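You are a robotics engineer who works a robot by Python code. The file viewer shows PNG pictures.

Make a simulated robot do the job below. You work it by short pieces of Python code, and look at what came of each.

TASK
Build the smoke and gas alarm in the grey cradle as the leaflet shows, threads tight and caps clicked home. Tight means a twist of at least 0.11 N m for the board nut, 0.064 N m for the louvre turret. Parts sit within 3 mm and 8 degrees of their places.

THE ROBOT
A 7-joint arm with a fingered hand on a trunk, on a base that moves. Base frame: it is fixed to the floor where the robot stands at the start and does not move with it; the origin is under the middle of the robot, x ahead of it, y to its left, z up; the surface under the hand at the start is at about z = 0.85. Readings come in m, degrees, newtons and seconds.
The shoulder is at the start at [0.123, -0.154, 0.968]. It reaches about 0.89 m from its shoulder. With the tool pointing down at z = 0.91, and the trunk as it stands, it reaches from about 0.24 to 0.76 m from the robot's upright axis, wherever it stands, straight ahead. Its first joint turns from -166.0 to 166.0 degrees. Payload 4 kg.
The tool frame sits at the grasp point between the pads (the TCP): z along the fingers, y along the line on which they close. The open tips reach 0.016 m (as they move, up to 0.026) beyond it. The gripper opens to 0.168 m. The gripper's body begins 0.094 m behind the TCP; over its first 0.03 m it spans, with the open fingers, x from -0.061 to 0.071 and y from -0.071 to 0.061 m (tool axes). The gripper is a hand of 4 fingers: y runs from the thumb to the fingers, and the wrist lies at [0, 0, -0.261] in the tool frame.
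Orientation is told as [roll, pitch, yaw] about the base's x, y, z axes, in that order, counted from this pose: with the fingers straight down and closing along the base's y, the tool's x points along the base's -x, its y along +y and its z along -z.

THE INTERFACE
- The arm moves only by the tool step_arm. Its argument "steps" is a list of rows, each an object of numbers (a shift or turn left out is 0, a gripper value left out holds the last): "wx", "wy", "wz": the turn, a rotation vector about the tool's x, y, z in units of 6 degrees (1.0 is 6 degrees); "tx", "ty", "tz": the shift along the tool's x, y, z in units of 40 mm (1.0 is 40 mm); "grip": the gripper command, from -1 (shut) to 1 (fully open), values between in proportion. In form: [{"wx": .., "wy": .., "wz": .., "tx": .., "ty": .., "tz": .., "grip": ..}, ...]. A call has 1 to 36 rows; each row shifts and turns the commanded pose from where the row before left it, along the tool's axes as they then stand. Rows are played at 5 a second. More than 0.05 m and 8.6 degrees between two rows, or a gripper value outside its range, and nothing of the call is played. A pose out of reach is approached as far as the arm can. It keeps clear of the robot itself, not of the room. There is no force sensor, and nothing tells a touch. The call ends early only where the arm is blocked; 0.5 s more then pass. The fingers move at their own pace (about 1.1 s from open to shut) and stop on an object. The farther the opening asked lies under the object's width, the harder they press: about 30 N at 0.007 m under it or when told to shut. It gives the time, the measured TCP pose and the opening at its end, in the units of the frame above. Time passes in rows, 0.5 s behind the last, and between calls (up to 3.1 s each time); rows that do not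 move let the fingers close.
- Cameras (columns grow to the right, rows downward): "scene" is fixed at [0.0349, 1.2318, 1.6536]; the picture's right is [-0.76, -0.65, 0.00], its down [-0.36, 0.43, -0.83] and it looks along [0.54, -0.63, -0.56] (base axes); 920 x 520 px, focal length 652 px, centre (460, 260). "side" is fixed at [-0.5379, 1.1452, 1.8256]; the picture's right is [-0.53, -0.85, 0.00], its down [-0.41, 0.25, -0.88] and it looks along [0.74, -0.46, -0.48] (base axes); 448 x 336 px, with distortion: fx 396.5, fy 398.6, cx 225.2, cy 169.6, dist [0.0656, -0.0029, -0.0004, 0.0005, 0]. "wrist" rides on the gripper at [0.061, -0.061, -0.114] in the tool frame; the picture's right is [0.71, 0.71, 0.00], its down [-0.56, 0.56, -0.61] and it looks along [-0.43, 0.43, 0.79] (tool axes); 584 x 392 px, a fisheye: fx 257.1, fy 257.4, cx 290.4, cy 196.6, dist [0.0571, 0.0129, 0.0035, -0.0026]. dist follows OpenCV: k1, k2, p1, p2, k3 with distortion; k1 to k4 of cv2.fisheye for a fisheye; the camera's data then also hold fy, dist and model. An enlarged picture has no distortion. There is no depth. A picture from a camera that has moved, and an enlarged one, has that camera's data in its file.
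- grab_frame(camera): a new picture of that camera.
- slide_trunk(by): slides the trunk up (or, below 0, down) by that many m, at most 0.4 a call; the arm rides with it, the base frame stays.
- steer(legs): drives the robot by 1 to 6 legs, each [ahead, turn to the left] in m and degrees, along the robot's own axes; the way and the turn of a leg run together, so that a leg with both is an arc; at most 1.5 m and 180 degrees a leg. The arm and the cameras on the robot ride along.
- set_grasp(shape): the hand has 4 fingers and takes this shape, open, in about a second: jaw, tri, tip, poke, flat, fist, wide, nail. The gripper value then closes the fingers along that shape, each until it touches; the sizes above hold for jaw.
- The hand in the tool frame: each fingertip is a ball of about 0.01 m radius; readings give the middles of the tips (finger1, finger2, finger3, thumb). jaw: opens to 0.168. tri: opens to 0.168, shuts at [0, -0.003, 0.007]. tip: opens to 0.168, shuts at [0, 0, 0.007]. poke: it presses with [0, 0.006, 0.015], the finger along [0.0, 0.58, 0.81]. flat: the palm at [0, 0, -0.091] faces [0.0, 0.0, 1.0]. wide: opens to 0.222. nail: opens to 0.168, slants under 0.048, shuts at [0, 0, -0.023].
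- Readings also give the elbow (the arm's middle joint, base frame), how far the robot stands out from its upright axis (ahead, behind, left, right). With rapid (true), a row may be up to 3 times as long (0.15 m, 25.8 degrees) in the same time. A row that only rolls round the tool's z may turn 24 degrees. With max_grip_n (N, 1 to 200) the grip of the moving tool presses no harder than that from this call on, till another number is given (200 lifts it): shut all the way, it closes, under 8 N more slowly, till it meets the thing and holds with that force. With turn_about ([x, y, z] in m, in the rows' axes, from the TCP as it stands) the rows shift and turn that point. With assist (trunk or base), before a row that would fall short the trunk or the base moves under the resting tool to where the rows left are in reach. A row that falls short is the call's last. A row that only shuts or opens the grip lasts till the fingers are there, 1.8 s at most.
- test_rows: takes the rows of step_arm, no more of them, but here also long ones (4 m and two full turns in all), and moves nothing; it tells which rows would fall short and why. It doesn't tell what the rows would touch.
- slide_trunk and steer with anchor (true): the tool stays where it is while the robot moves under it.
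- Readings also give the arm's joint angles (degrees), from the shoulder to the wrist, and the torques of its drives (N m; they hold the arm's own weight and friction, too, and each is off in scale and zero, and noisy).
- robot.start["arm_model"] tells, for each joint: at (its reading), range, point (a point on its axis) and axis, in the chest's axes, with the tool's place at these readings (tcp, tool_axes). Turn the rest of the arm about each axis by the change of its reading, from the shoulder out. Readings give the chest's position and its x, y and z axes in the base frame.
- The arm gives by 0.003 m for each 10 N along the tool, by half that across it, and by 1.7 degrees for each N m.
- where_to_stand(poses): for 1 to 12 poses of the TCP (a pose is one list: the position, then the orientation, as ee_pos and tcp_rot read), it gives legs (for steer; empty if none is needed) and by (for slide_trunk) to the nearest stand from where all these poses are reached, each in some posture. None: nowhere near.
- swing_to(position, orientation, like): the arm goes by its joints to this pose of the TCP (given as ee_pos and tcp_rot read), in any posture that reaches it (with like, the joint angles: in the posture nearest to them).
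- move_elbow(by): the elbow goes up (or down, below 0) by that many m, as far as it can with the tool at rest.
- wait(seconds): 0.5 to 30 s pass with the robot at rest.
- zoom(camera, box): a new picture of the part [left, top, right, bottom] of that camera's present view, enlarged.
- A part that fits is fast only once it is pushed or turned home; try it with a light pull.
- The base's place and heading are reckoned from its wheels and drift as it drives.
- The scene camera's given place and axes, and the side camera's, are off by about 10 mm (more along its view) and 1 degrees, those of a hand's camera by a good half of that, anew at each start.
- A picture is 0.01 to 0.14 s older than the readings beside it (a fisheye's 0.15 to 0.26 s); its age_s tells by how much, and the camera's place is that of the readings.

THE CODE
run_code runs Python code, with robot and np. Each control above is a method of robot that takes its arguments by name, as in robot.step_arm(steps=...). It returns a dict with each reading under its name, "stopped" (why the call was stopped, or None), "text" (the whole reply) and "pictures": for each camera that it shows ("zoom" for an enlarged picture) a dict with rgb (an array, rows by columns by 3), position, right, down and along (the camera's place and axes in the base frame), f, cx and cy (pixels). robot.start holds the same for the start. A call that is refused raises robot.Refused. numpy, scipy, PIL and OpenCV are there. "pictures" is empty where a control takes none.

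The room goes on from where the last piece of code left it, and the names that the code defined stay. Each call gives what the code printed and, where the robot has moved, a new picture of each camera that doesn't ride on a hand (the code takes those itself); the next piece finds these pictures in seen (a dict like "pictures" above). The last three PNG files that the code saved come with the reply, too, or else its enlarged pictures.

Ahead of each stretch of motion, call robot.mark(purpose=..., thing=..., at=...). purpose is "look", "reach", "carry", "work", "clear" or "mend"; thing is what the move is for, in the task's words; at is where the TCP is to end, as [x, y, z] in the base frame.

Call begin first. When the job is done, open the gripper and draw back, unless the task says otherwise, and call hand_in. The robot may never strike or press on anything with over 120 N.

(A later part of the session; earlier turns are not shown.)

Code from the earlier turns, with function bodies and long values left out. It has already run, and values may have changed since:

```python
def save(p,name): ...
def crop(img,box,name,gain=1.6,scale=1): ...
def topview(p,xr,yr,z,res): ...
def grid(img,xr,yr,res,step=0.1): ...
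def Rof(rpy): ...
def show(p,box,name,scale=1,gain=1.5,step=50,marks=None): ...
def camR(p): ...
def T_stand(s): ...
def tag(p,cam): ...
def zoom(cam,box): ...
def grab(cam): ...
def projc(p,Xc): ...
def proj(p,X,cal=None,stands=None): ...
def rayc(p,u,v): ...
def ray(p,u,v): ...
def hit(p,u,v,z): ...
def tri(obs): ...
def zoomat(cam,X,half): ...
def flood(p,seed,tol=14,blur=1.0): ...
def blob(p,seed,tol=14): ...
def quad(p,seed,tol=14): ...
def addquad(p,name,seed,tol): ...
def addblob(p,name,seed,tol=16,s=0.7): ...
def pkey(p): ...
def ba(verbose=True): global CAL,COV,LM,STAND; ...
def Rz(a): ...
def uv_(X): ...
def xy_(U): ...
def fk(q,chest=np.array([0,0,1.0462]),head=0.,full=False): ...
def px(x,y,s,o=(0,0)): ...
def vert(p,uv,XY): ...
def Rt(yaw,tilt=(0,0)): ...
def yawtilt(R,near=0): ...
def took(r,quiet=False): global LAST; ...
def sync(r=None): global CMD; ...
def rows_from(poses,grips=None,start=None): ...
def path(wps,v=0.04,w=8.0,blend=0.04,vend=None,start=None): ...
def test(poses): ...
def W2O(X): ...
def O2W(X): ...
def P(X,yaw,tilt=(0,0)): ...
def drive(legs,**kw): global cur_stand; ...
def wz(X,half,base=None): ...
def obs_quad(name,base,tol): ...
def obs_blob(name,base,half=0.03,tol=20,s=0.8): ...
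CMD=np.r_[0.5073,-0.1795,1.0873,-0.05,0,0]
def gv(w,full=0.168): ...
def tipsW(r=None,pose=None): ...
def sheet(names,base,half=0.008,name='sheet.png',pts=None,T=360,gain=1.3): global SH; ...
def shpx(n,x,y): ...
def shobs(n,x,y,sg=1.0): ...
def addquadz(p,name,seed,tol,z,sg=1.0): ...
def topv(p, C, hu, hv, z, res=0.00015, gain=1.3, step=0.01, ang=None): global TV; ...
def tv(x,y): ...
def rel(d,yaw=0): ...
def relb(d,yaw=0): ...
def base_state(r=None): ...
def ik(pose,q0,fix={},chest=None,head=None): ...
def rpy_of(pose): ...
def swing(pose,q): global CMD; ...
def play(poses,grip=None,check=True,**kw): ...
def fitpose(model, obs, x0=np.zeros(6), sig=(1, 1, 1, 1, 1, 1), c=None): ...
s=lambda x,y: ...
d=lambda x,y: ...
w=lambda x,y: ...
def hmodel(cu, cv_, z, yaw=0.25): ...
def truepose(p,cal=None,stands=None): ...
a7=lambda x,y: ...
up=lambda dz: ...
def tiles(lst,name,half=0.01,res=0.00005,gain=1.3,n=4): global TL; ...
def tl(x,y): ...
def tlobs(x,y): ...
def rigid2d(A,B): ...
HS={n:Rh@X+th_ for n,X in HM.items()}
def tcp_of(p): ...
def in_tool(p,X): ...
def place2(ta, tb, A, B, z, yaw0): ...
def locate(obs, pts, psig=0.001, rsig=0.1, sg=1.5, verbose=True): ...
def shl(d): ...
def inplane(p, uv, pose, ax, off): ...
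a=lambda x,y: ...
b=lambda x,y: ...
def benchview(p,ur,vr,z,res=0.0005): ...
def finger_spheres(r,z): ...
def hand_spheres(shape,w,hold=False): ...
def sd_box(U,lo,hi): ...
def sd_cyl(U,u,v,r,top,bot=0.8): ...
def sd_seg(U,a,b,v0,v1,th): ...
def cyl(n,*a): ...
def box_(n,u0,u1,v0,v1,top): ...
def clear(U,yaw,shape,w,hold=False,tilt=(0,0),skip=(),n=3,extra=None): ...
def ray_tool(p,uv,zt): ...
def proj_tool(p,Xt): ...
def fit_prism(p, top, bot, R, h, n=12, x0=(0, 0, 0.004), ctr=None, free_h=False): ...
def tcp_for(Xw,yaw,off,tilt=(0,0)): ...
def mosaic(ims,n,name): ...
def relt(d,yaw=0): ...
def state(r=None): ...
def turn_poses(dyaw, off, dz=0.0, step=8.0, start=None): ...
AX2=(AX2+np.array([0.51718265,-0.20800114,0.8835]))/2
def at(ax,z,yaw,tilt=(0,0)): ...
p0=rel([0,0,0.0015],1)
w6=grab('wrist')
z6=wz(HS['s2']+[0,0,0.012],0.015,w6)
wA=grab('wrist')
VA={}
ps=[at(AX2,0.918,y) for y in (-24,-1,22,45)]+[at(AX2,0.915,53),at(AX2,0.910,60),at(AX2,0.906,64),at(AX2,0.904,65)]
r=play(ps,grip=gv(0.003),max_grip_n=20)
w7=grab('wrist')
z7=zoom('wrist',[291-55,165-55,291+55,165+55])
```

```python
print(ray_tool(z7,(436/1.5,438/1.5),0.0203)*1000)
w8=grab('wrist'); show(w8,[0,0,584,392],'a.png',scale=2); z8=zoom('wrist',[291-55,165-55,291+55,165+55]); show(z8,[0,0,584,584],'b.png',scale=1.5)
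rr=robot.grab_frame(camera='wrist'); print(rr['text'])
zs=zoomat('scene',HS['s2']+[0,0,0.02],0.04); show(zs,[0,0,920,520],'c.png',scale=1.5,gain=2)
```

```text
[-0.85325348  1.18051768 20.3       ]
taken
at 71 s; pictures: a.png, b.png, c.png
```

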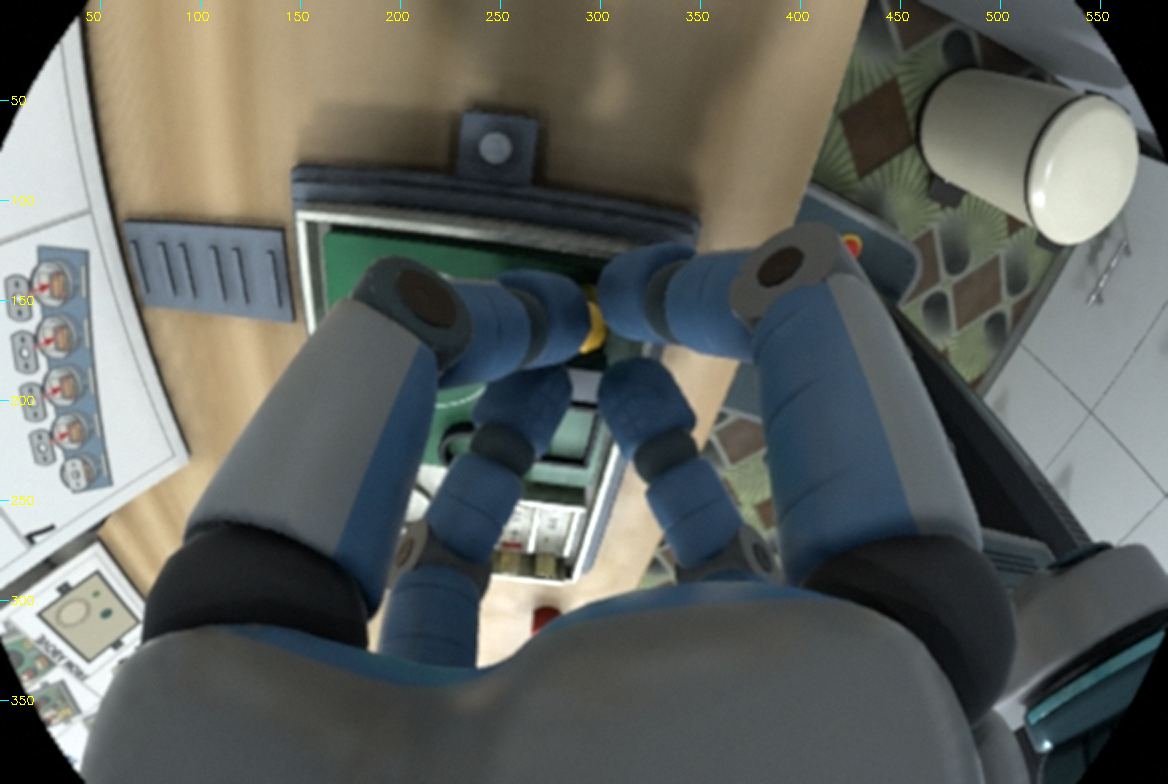

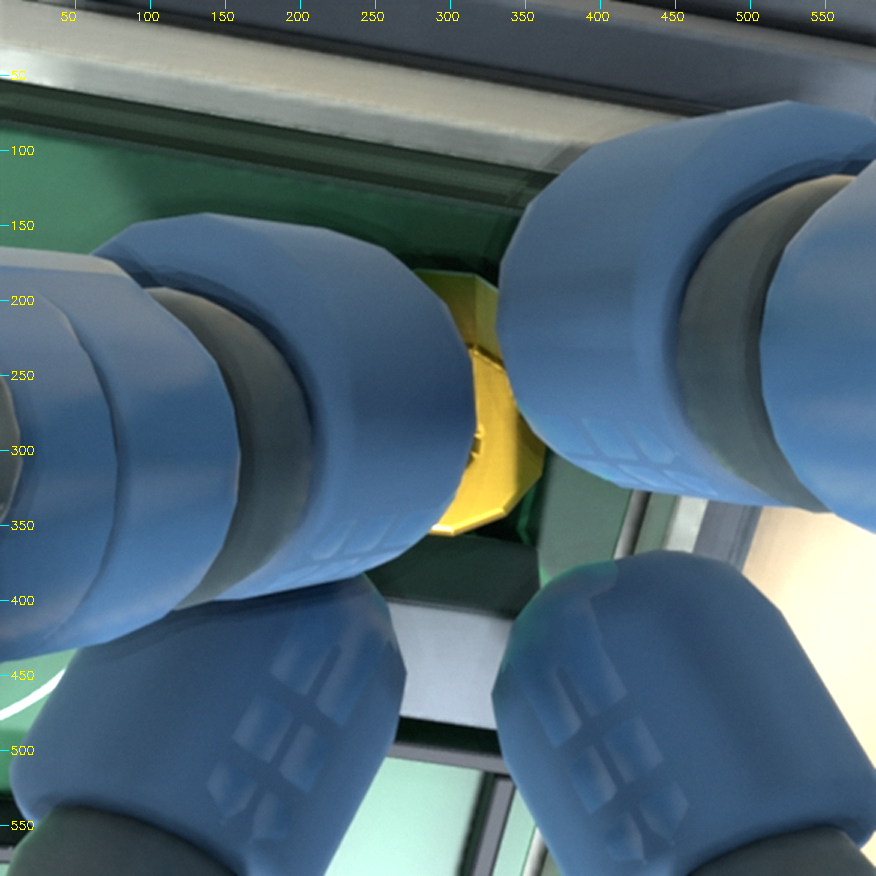

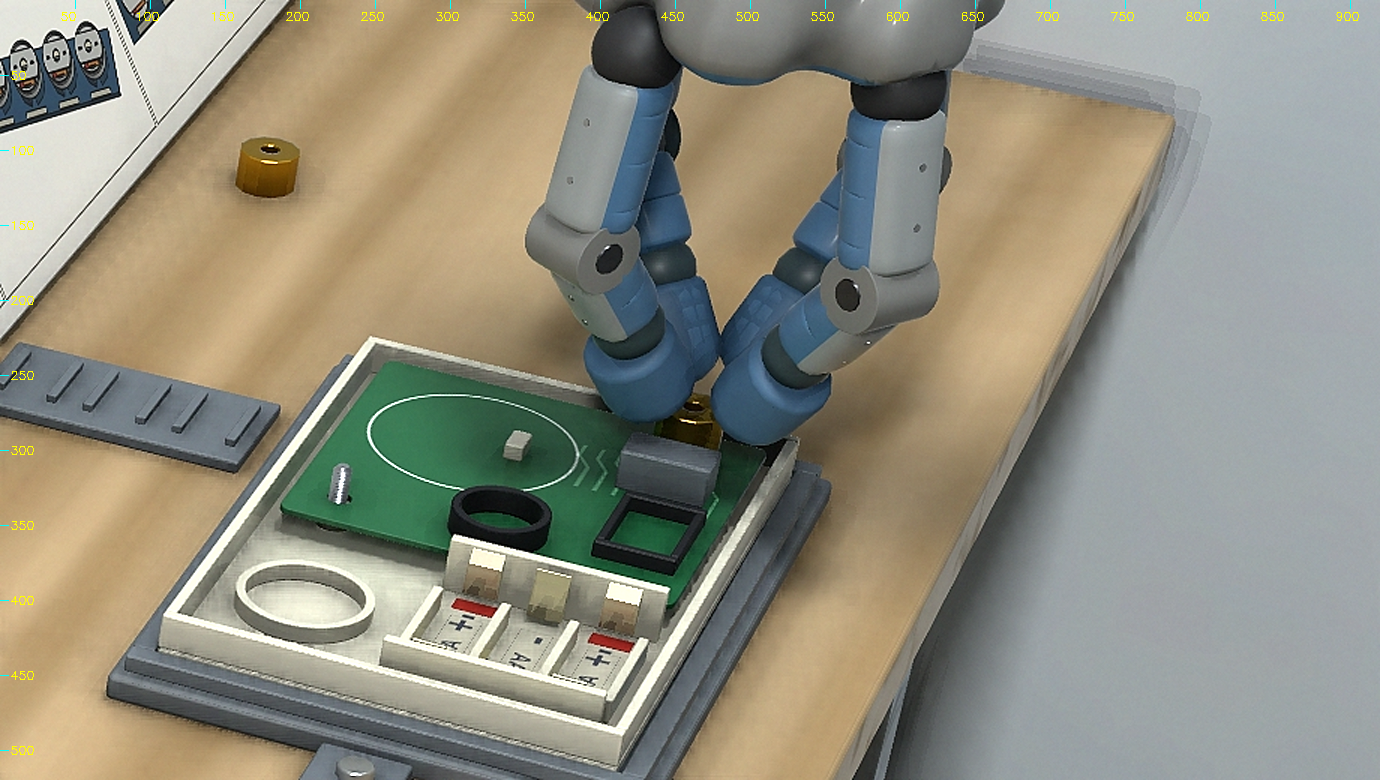

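```python
r=took(robot.wait(seconds=0.5)); state()
z8=zoom('wrist',[291-55,165-55,291+55,165+55]); show(z8,[0,0,584,584],'b.png',scale=1.5)
```

```text
t 71.7 stopped None ee [0.5172, -0.208, 0.9057] [0.0, 0.2, 64.8] w 0.0001 
 q [78.5, -70.9, 8.0, 117.4, 0.3, 54.6, -162.7] tau [0.27, 0.01, -9.22, -5.42, 0.01, -0.09, 0.02] chest [0.1012, -0.0014, 1.0478]
tips [[14.8, 0.3, 9.1], [-0.3, 10.6, 8.4], [-13.1, -0.1, 8.9], [-0.1, -8.3, 8.2]]
at 72 s; pictures: scene, side, b.png
```

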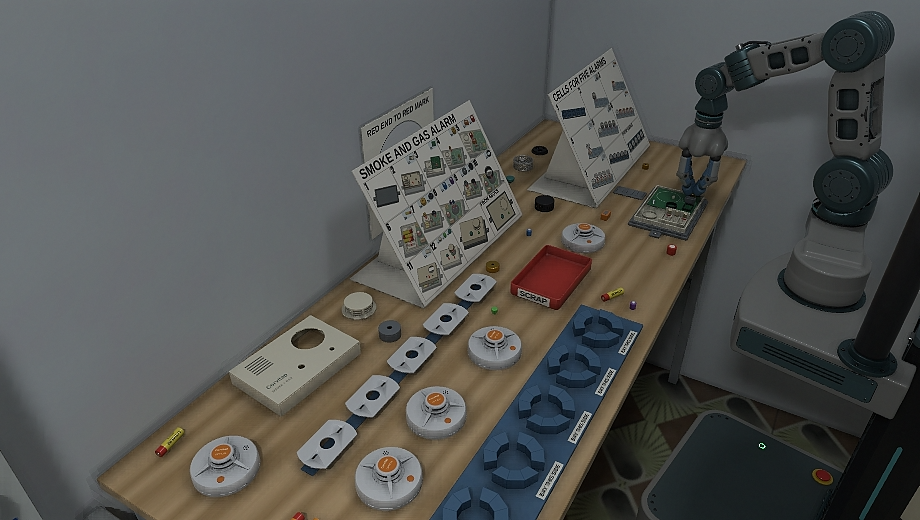

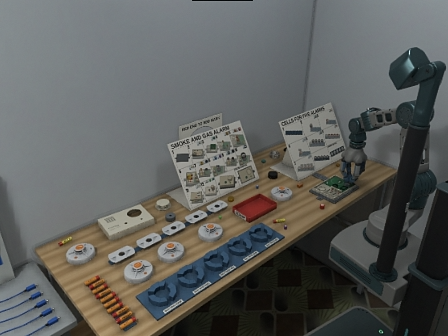

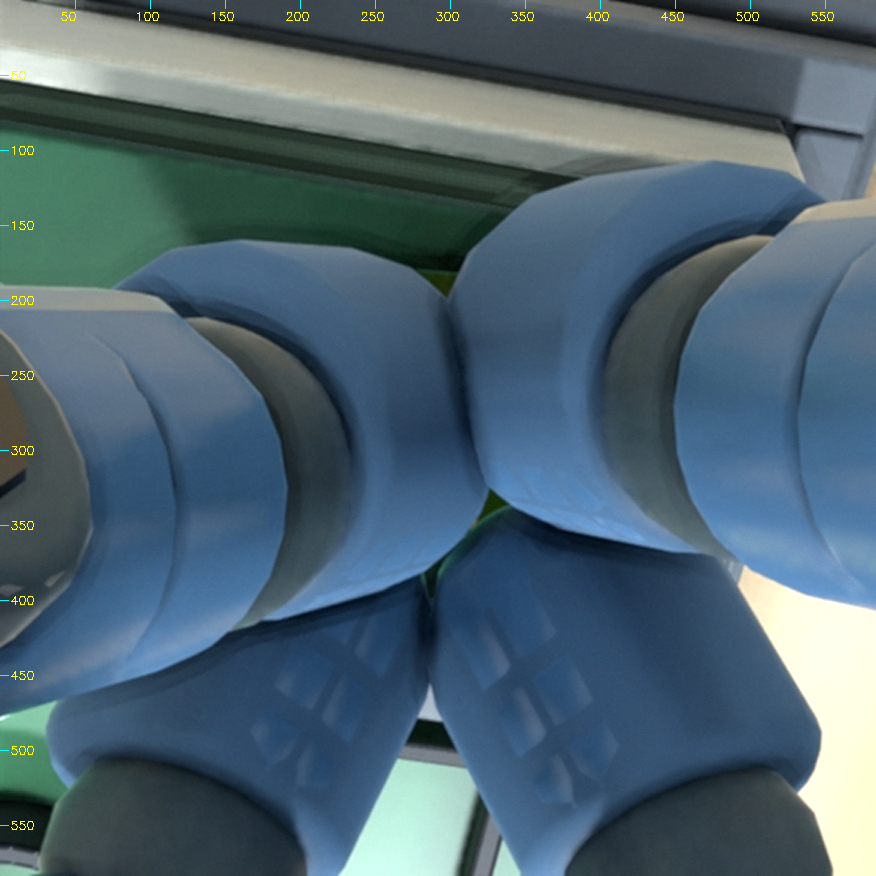

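```python
robot.mark(purpose='work',thing='board nut',at=[float(AX2[0]),float(AX2[1]),0.898])
AX2b=AX2.copy()
ps=[at(AX2,0.902,65),at(AX2,0.900,63),at(AX2,0.8985,58)]+[at(AX2,0.8985,y) for y in np.arange(58-16,-103,-16)]
r=play(ps); state()
zs=zoomat('scene',HS['s2']+[0,0,0.012],0.02); show(zs,[0,0,920,520],'c.png',scale=1.5,gain=2.2)
z8=zoom('wrist',[291-55,165-55,291+55,165+55]); show(z8,[0,0,584,584],'b.png',scale=1.5)
```

```text
t 74.8 stopped None ee [0.5177, -0.208, 0.9027] [-0.2, -0.1, -102.0] w 0.0001 
 q [65.2, -54.1, 1.8, 125.8, 0.2, 52.6, 0.8] tau [-0.6, -0.11, -4.85, -3.33, -0.42, -0.03, 0.0] chest [0.1002, 0.0002, 1.0472]
 meas-cmd mm [0.6 0.1 4.2] deg [-0.   -0.06  0.22]
tips [[11.5, -0.2, 7.8], [0.2, 8.1, 5.8], [-10.7, -0.5, 9.1], [-0.5, -5.7, 6.8]]
at 75 s; pictures: scene, side, c.png, b.png
```

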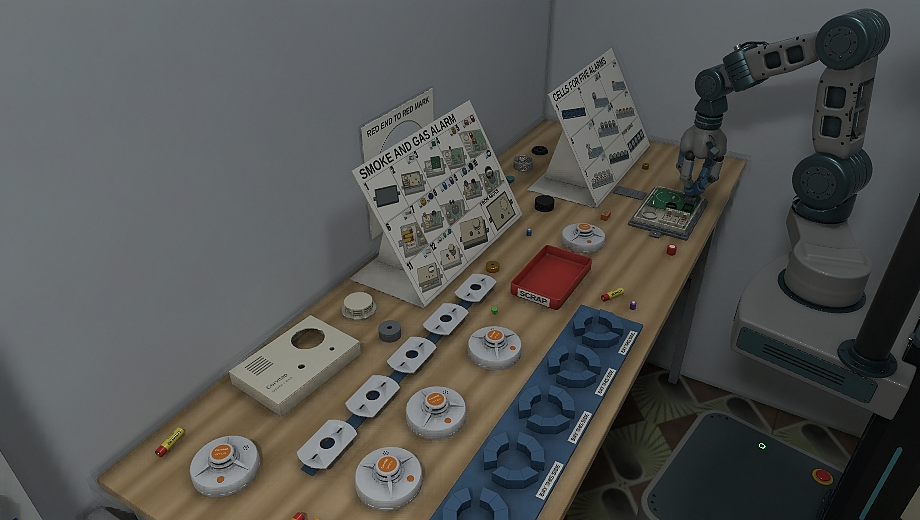

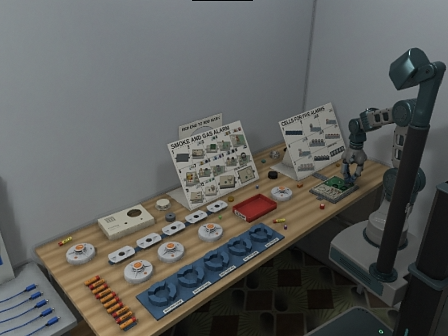

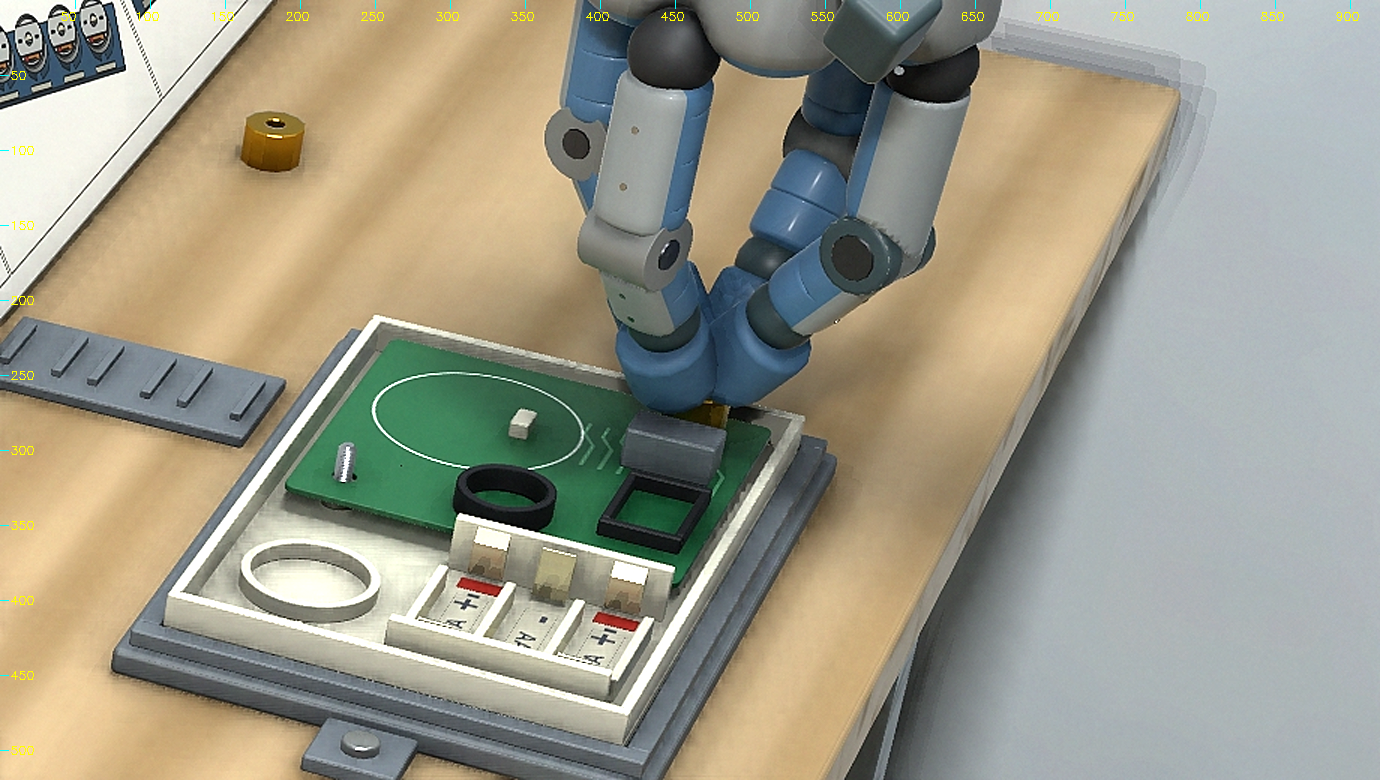

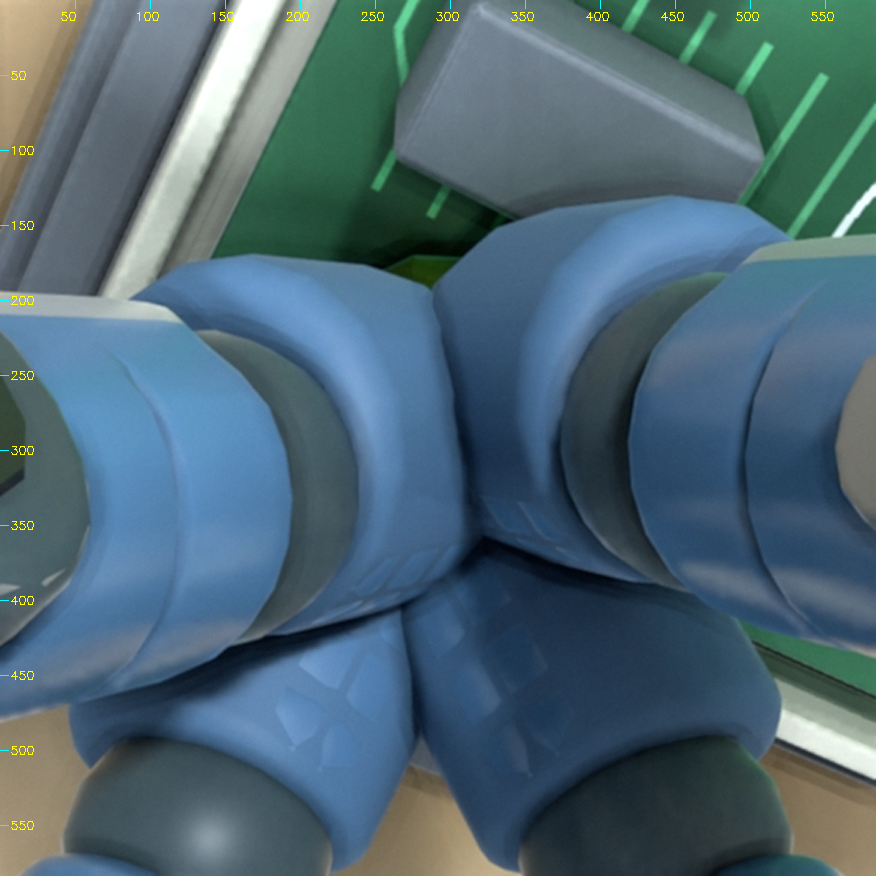

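```python
ps=[at(AX2,0.897,-110)]+[at(AX2,0.897,y) for y in np.arange(-126,-271,-16)]
r=play(ps); state(); print(r["joints allow a turn about the tool's z of"])
zs=zoomat('scene',HS['s2']+[0,0,0.012],0.02); show(zs,[300,150,650,400],'c.png',scale=3,gain=2.2)
z8=zoom('wrist',[291-55,165-55,291+55,165+55]); show(z8,[0,0,584,584],'b.png',scale=1.5)
```

```text
t 77.4 stopped None ee [0.5165, -0.2076, 0.9018] [-0.1, 0.0, 90.2] w 0.0001 
 q [46.1, -26.0, -5.8, 134.3, -0.2, 51.5, 159.9] tau [0.04, 0.68, -3.64, -3.38, 0.17, -0.82, 0.02] chest [0.0994, 0.0006, 1.0479]
 meas-cmd mm [-0.6  0.5  4.8] deg [ 0.2  0.  -0.1]
tips [[12.5, 0.5, 8.6], [0.4, 8.9, 6.5], [-12.4, 0.7, 9.3], [-0.5, -5.7, 6.8]]
[20.0, -340.0]
at 78 s; pictures: scene, side, c.png, b.png
```

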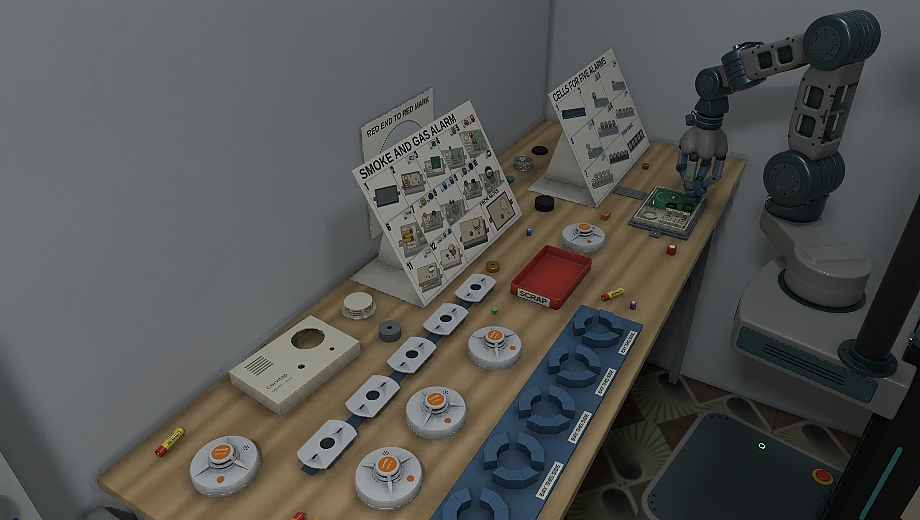

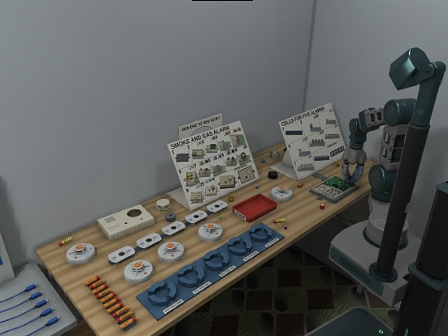

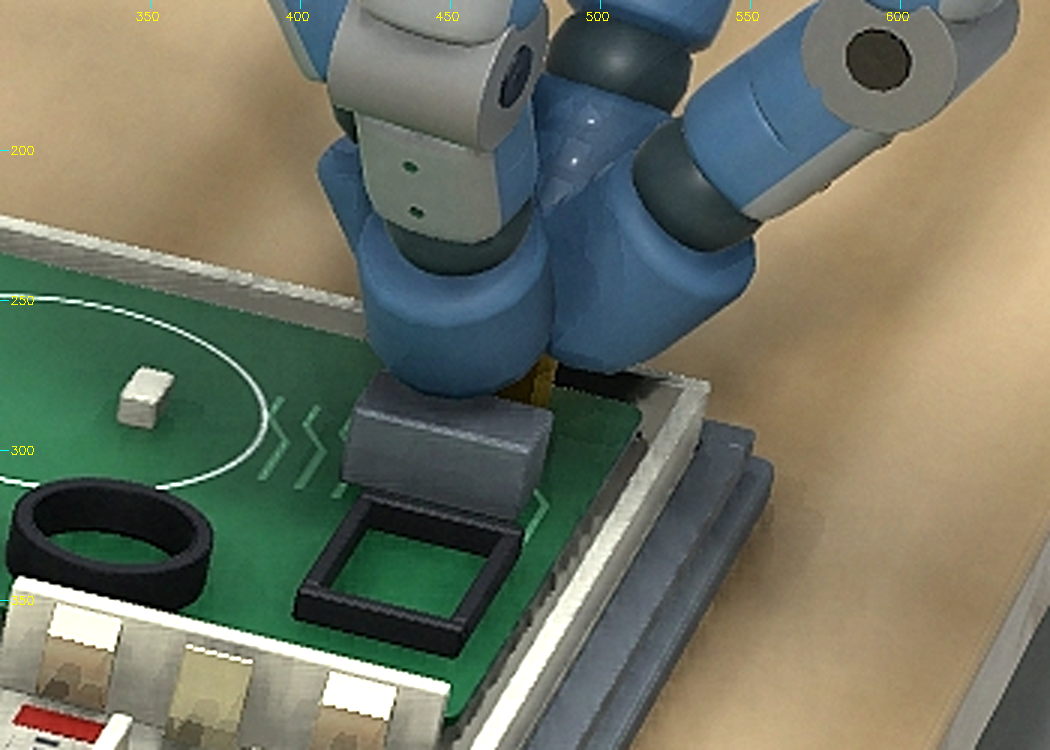

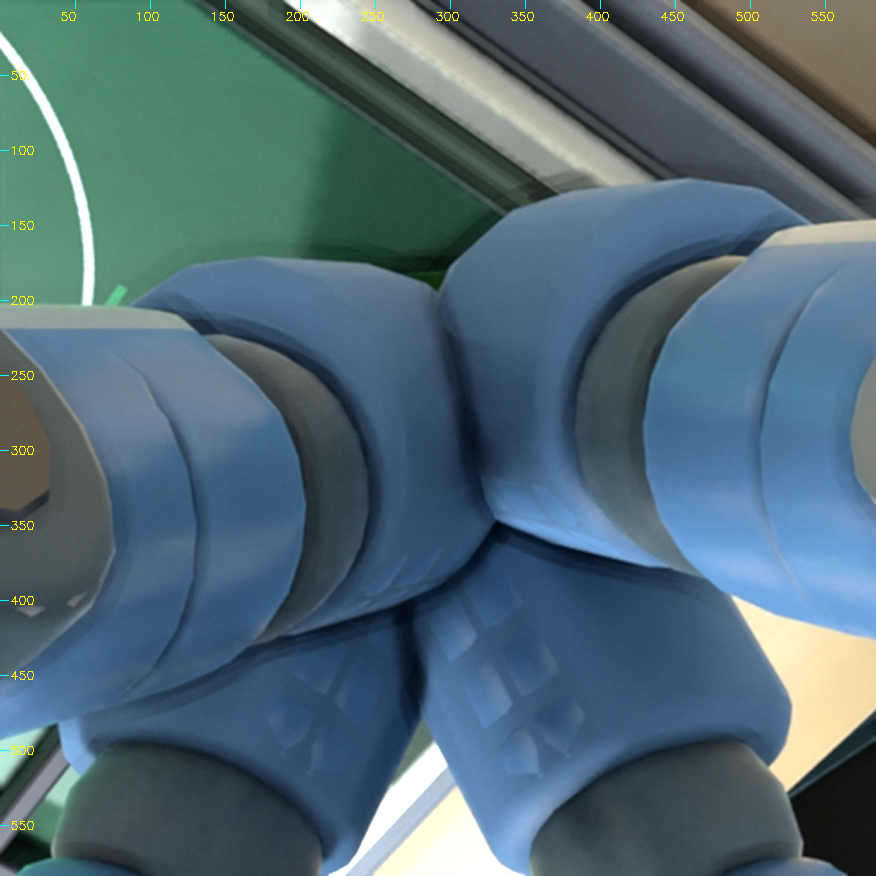

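```python
ps=[at(AX2,0.902,-270),at(AX2,0.907,-268)]+[at(AX2,0.907,y) for y in np.linspace(-268,57,15)[1:]]+[at(AX2,0.904,65)]
r=play(ps,grip=[None,None]+[gv(0.026)]*15,max_grip_n=200); state()
z9=zoom('wrist',[291-55,165-55,291+55,165+55]); 
mosaic([show(p,[150,130,430,410],None,scale=3) for p in (z7,z9)],2,'b.png')
```

```text
t 81.4 stopped None ee [0.5179, -0.2082, 0.9051] [0.1, 0.2, 65.3] w 0.0253 
 q [78.0, -70.4, 7.9, 117.7, 0.3, 54.5, -163.2] tau [0.61, 0.15, -8.83, -5.3, -0.1, -0.12, -0.03] chest [0.1025, -0.0008, 1.0496]
 meas-cmd mm [ 0.8 -0.1  1.1] deg [ 0.3  -0.14  0.17]
tips [[21.9, 0.0, 6.8], [-0.1, 21.6, 7.0], [-22.5, 0.4, 7.0], [0.3, -22.0, 7.2]]
at 81 s; pictures: scene, side, b.png
```

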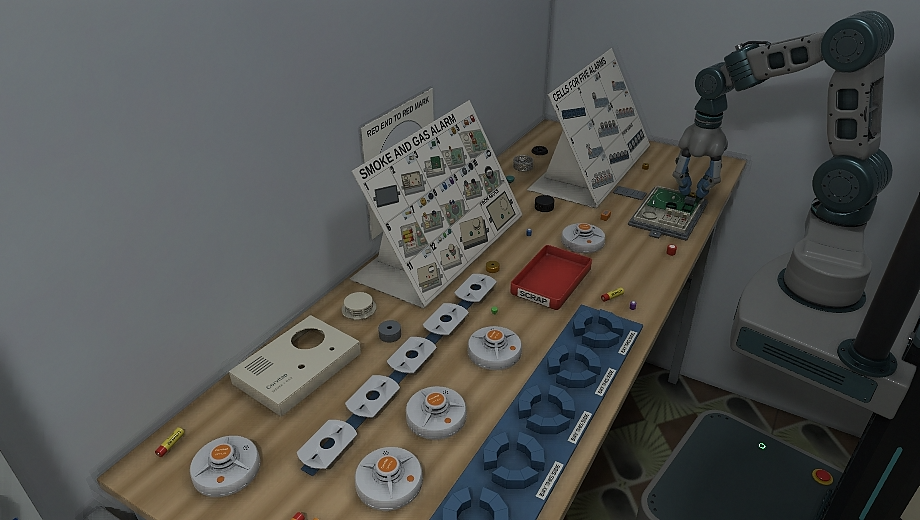

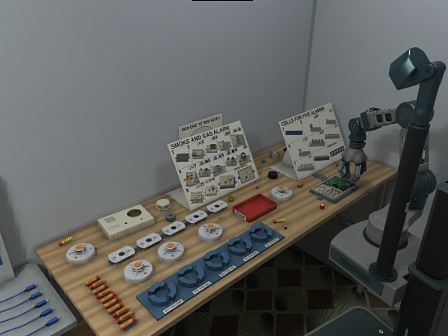

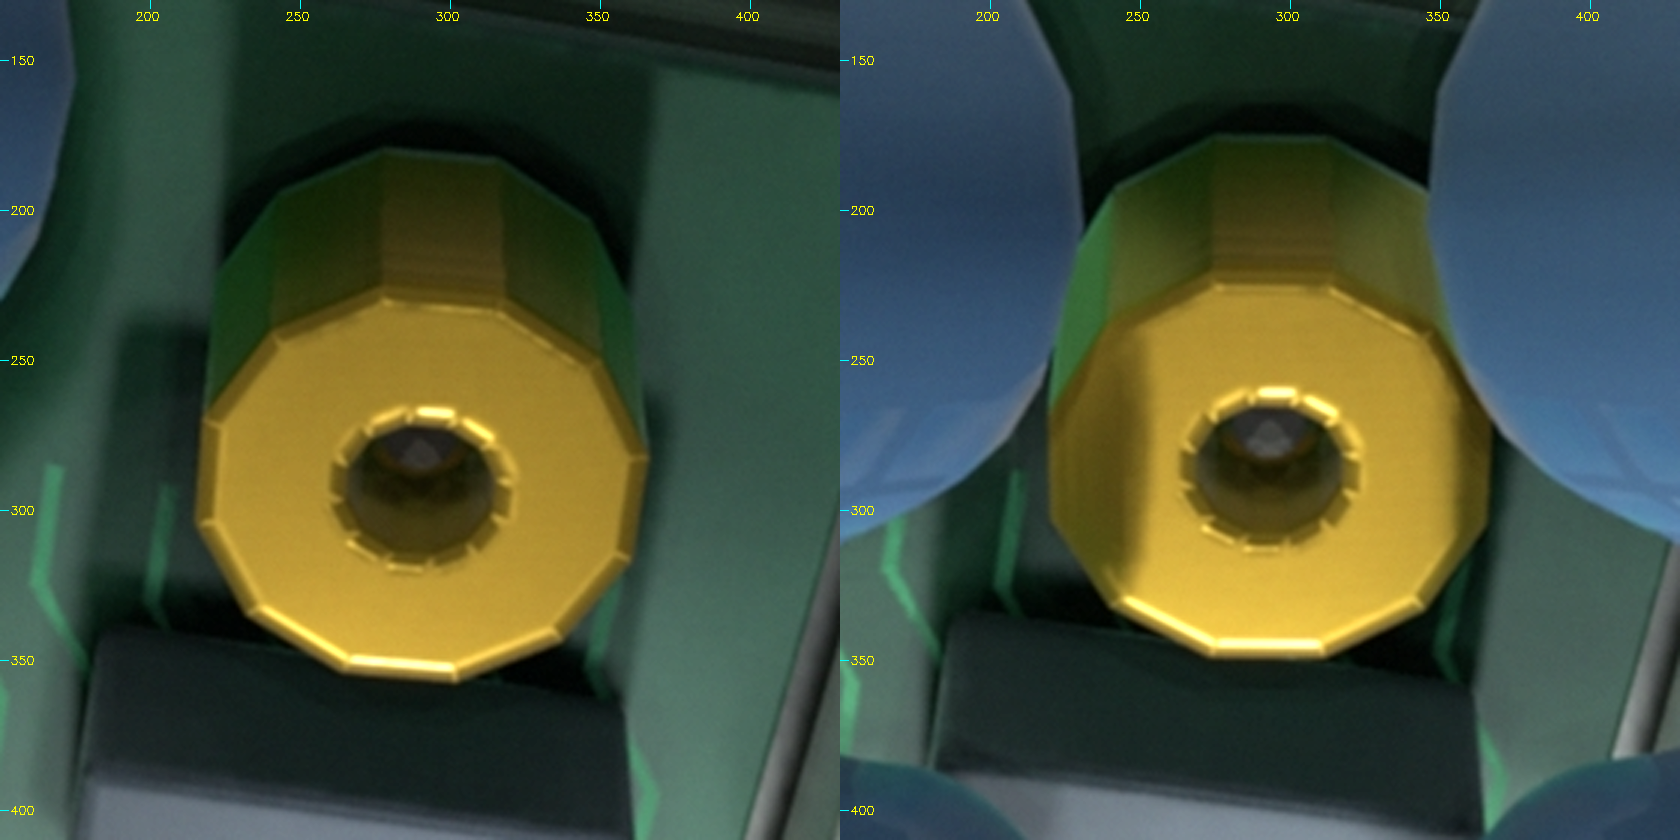

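```python
ps=[at(AX2,0.904,65),at(AX2,0.901,65),at(AX2,0.898,63),at(AX2,0.897,60)]+[at(AX2,0.897,y) for y in np.linspace(60,-255,17)[1:]]
r=play(ps,grip=gv(0.003),max_grip_n=20); state()
z8=zoom('wrist',[291-55,165-55,291+55,165+55]); show(z8,[0,0,584,584],'b.png',scale=1.5)
```

```text
t 86.4 stopped None ee [0.5166, -0.2063, 0.9014] [0.1, -0.2, 105.1] w 0.0002 
 q [49.2, -30.8, -4.4, 133.1, -0.2, 51.5, 146.7] tau [-0.24, 0.02, -5.07, -3.84, -0.02, -0.3, 0.03] chest [0.1018, 0.0003, 1.0472]
 meas-cmd mm [-0.5  1.8  4.4] deg [0.1  0.17 0.15]
tips [[9.0, 0.5, 7.9], [-0.3, 9.1, 8.1], [-8.0, 0.4, 8.7], [-0.7, -9.1, 7.5]]
at 86 s; pictures: scene, side, b.png
```

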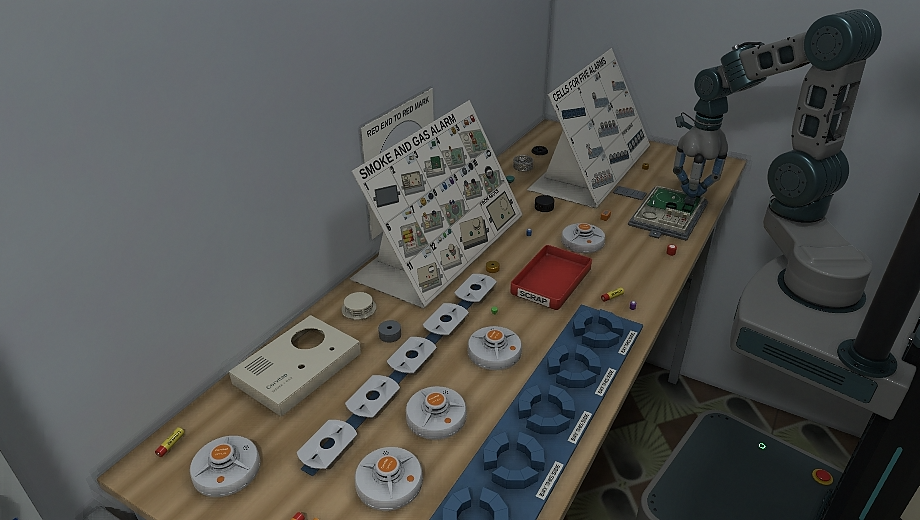

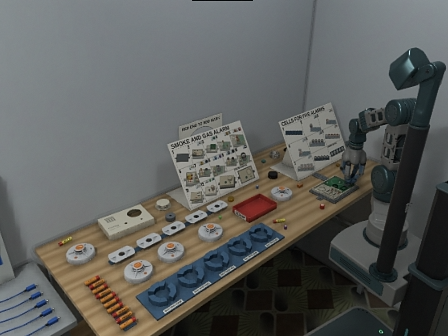

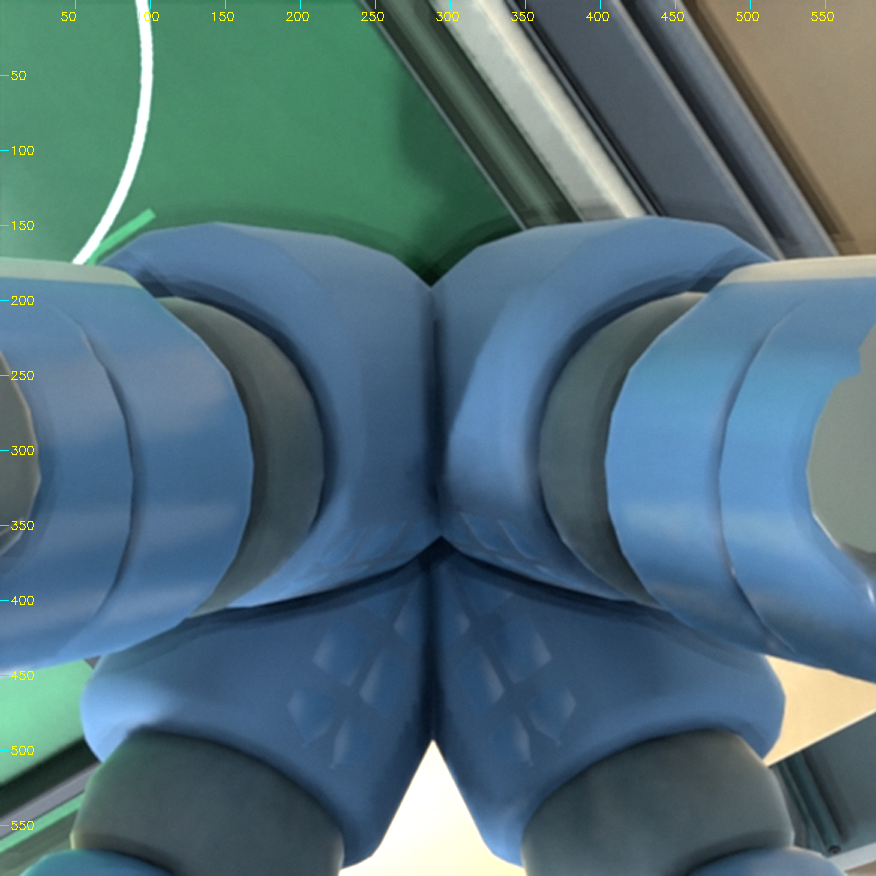

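```python
ps=[at(AX2,0.902,-255),at(AX2,0.909,-253)]+[at(AX2,0.909,y) for y in np.linspace(-253,-40,10)[1:]]
r=play(ps,grip=[None,None]+[gv(0.03)]*9,max_grip_n=200); state()
w10=grab('wrist'); z10=wz(xy_([0.4743,-0.2906,0.884]),0.014,w10)
mosaic([show(p,[100,80,500,480],None,scale=2.2) for p in (VA['nut'],z10)],2,'b.png')
```

```text
t 89.0 stopped None ee [0.5177, -0.2064, 0.91] [0.0, -0.1, -39.9] w 0.0302 
 q [69.8, -60.2, 2.9, 122.7, 0.1, 54.5, -59.9] tau [0.13, -0.15, -8.48, -5.07, 0.08, -0.01, -0.01] chest [0.1021, 0.0002, 1.0477]
 meas-cmd mm [0.6 1.7 1. ] deg [ 0.1  -0.06 -0.08]
tips [[24.5, 0.2, 7.3], [-0.2, 25.6, 5.9], [-24.6, 0.4, 7.4], [-0.2, -25.0, 7.0]]
at 89 s; pictures: scene, side, b.png
```

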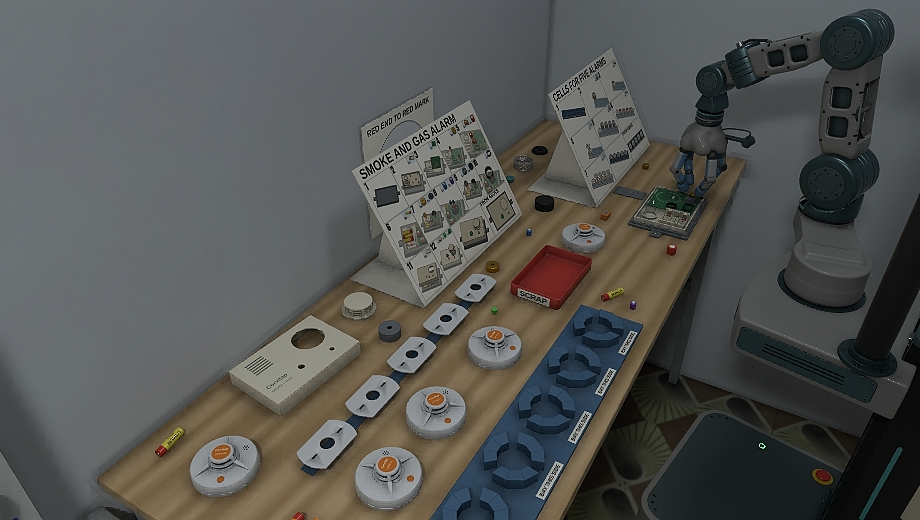

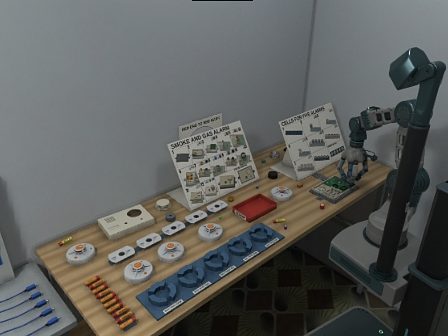

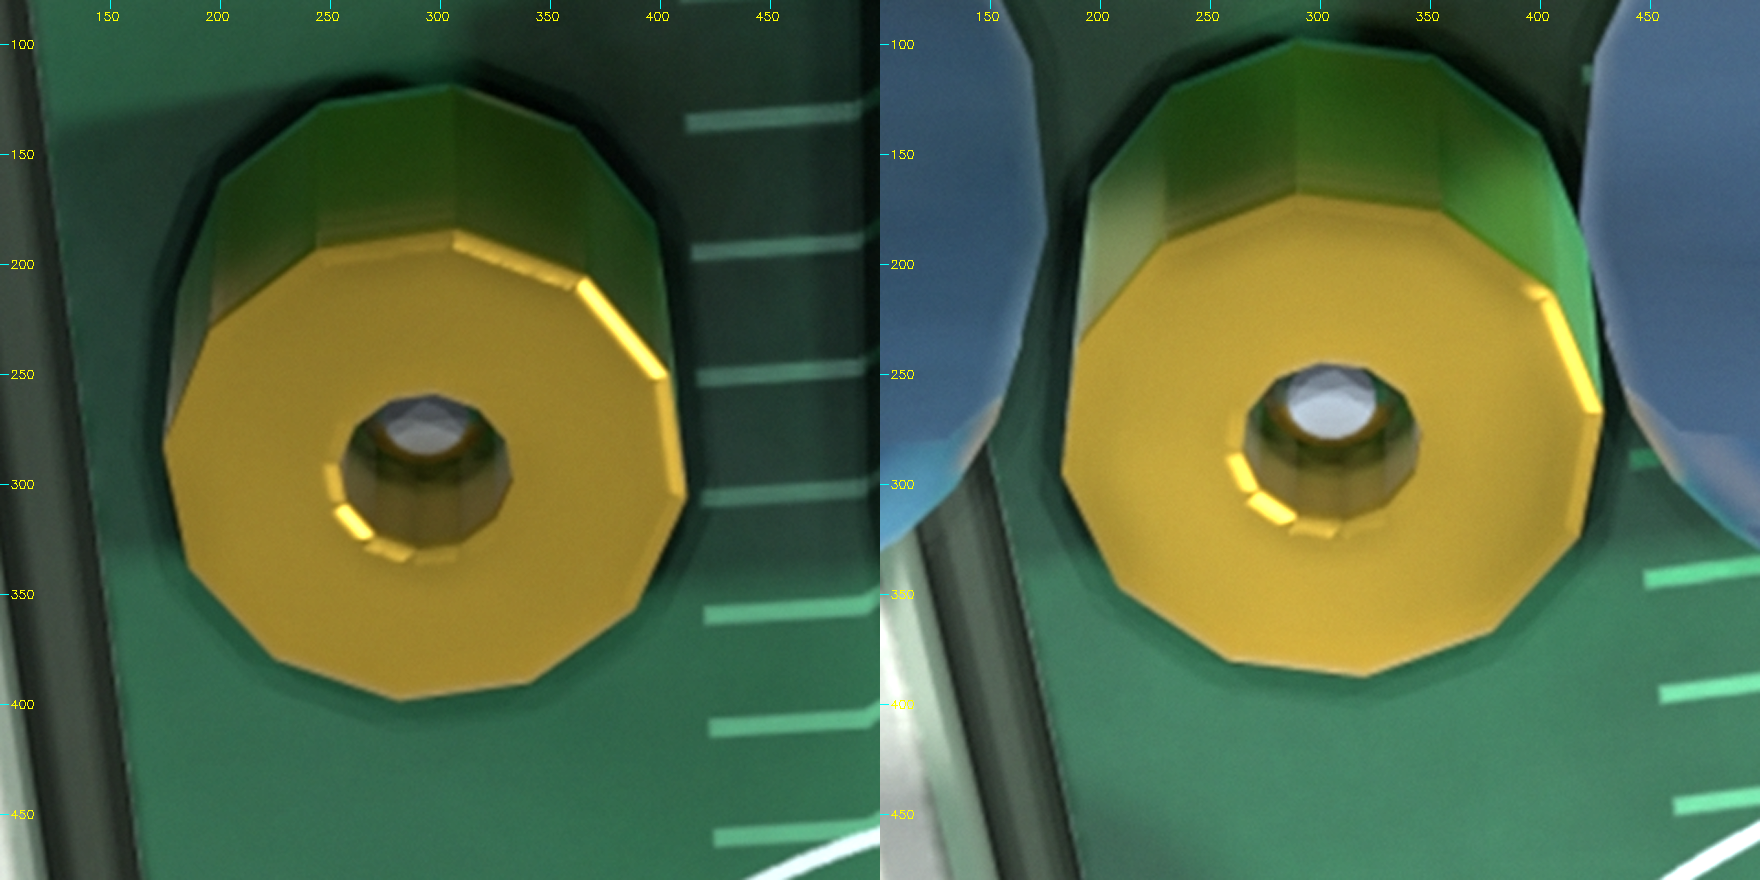

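```python
ps=[at(AX2,0.906,-40),at(AX2,0.904,-40),at(AX2,0.904,-40),at(AX2,0.900,-40),at(AX2,0.895,-42),at(AX2,0.891,-46)]+[at(AX2,0.891,y) for y in np.linspace(-46,-175,10)[1:]]
r=play(ps,grip=gv(0.003),max_grip_n=20); state()
z8=zoom('wrist',[291-55,165-55,291+55,165+55]); show(z8,[0,0,584,584],'b.png',scale=1.5)
zs=zoomat('scene',HS['s2']+[0,0,0.012],0.02); show(zs,[300,150,650,400],'c.png',scale=3,gain=2.2)
```

```text
t 92.4 stopped None ee [0.5161, -0.2077, 0.8995] [0.0, 0.0, -175.0] w 0.0001 
 q [59.9, -46.8, -0.4, 129.2, 0.0, 51.2, 71.8] tau [-0.48, 0.35, -2.3, -2.67, -0.12, -1.26, 0.05] chest [0.1, -0.0002, 1.0471]
 meas-cmd mm [-1.   0.4  8.5] deg [0. 0. 0.]
tips [[10.5, -0.6, 7.0], [-0.8, 9.5, 7.3], [-8.7, -0.1, 8.2], [0.1, -9.4, 6.9]]
at 92 s; pictures: scene, side, b.png, c.png
```

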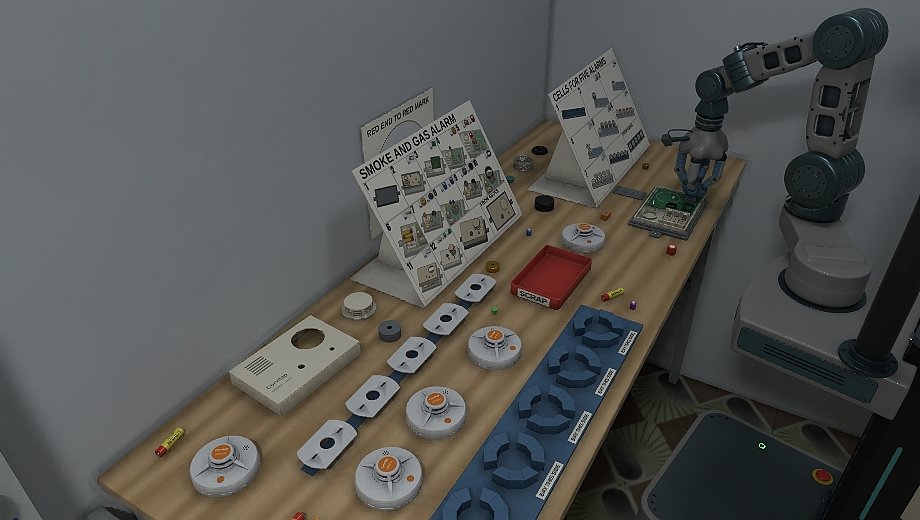

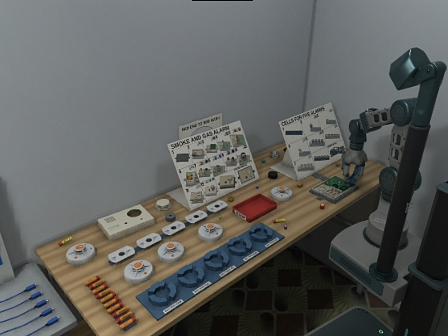

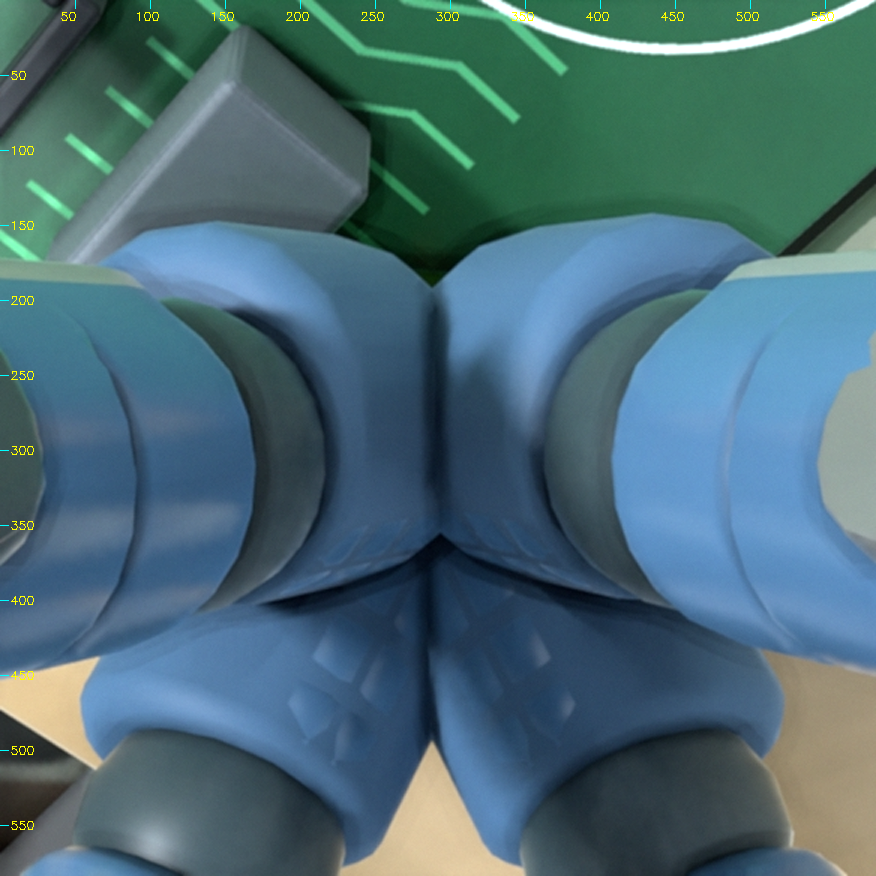

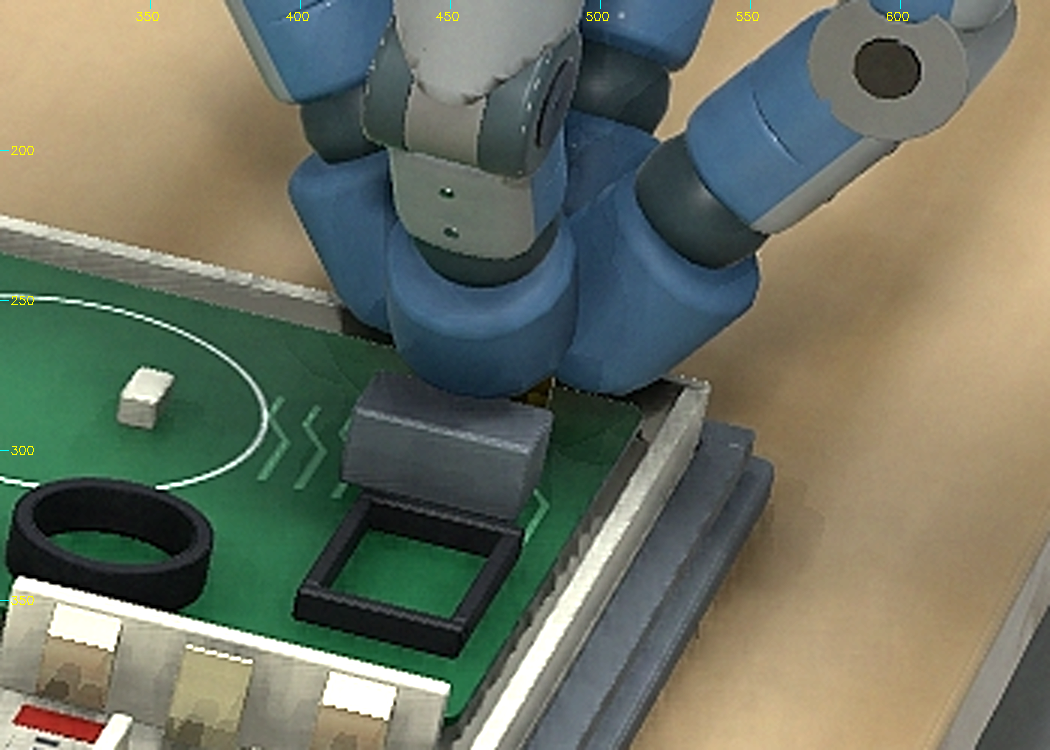

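```python
ps=[at(AX2,0.897,-175),at(AX2,0.903,-175),at(AX2,0.909,-173)]+[at(AX2,0.909,y) for y in np.linspace(-173,-40,7)[1:]]
r=play(ps,grip=[None,None,None]+[gv(0.03)]*6,max_grip_n=200); state()
w11=grab('wrist'); z11=wz(xy_([0.4743,-0.2906,0.884]),0.014,w11)
mosaic([show(p,[100,80,500,480],None,scale=2.2) for p in (z10,z11)],2,'b.png')
```

```text
t 94.7 stopped None ee [0.5173, -0.2074, 0.9105] [0.2, 0.2, -39.7] w 0.0306 
 q [69.9, -59.9, 3.0, 122.6, -0.4, 54.5, -60.0] tau [0.45, 0.21, -7.81, -5.47, -0.07, 0.07, -0.02] chest [0.1014, -0.0004, 1.0481]
 meas-cmd mm [0.2 0.7 1.5] deg [0.3  0.28 0.03]
tips [[23.6, 0.1, 6.6], [-0.3, 23.8, 6.9], [-25.0, -0.2, 5.7], [0.6, -24.9, 6.0]]
at 95 s; pictures: scene, side, b.png
```

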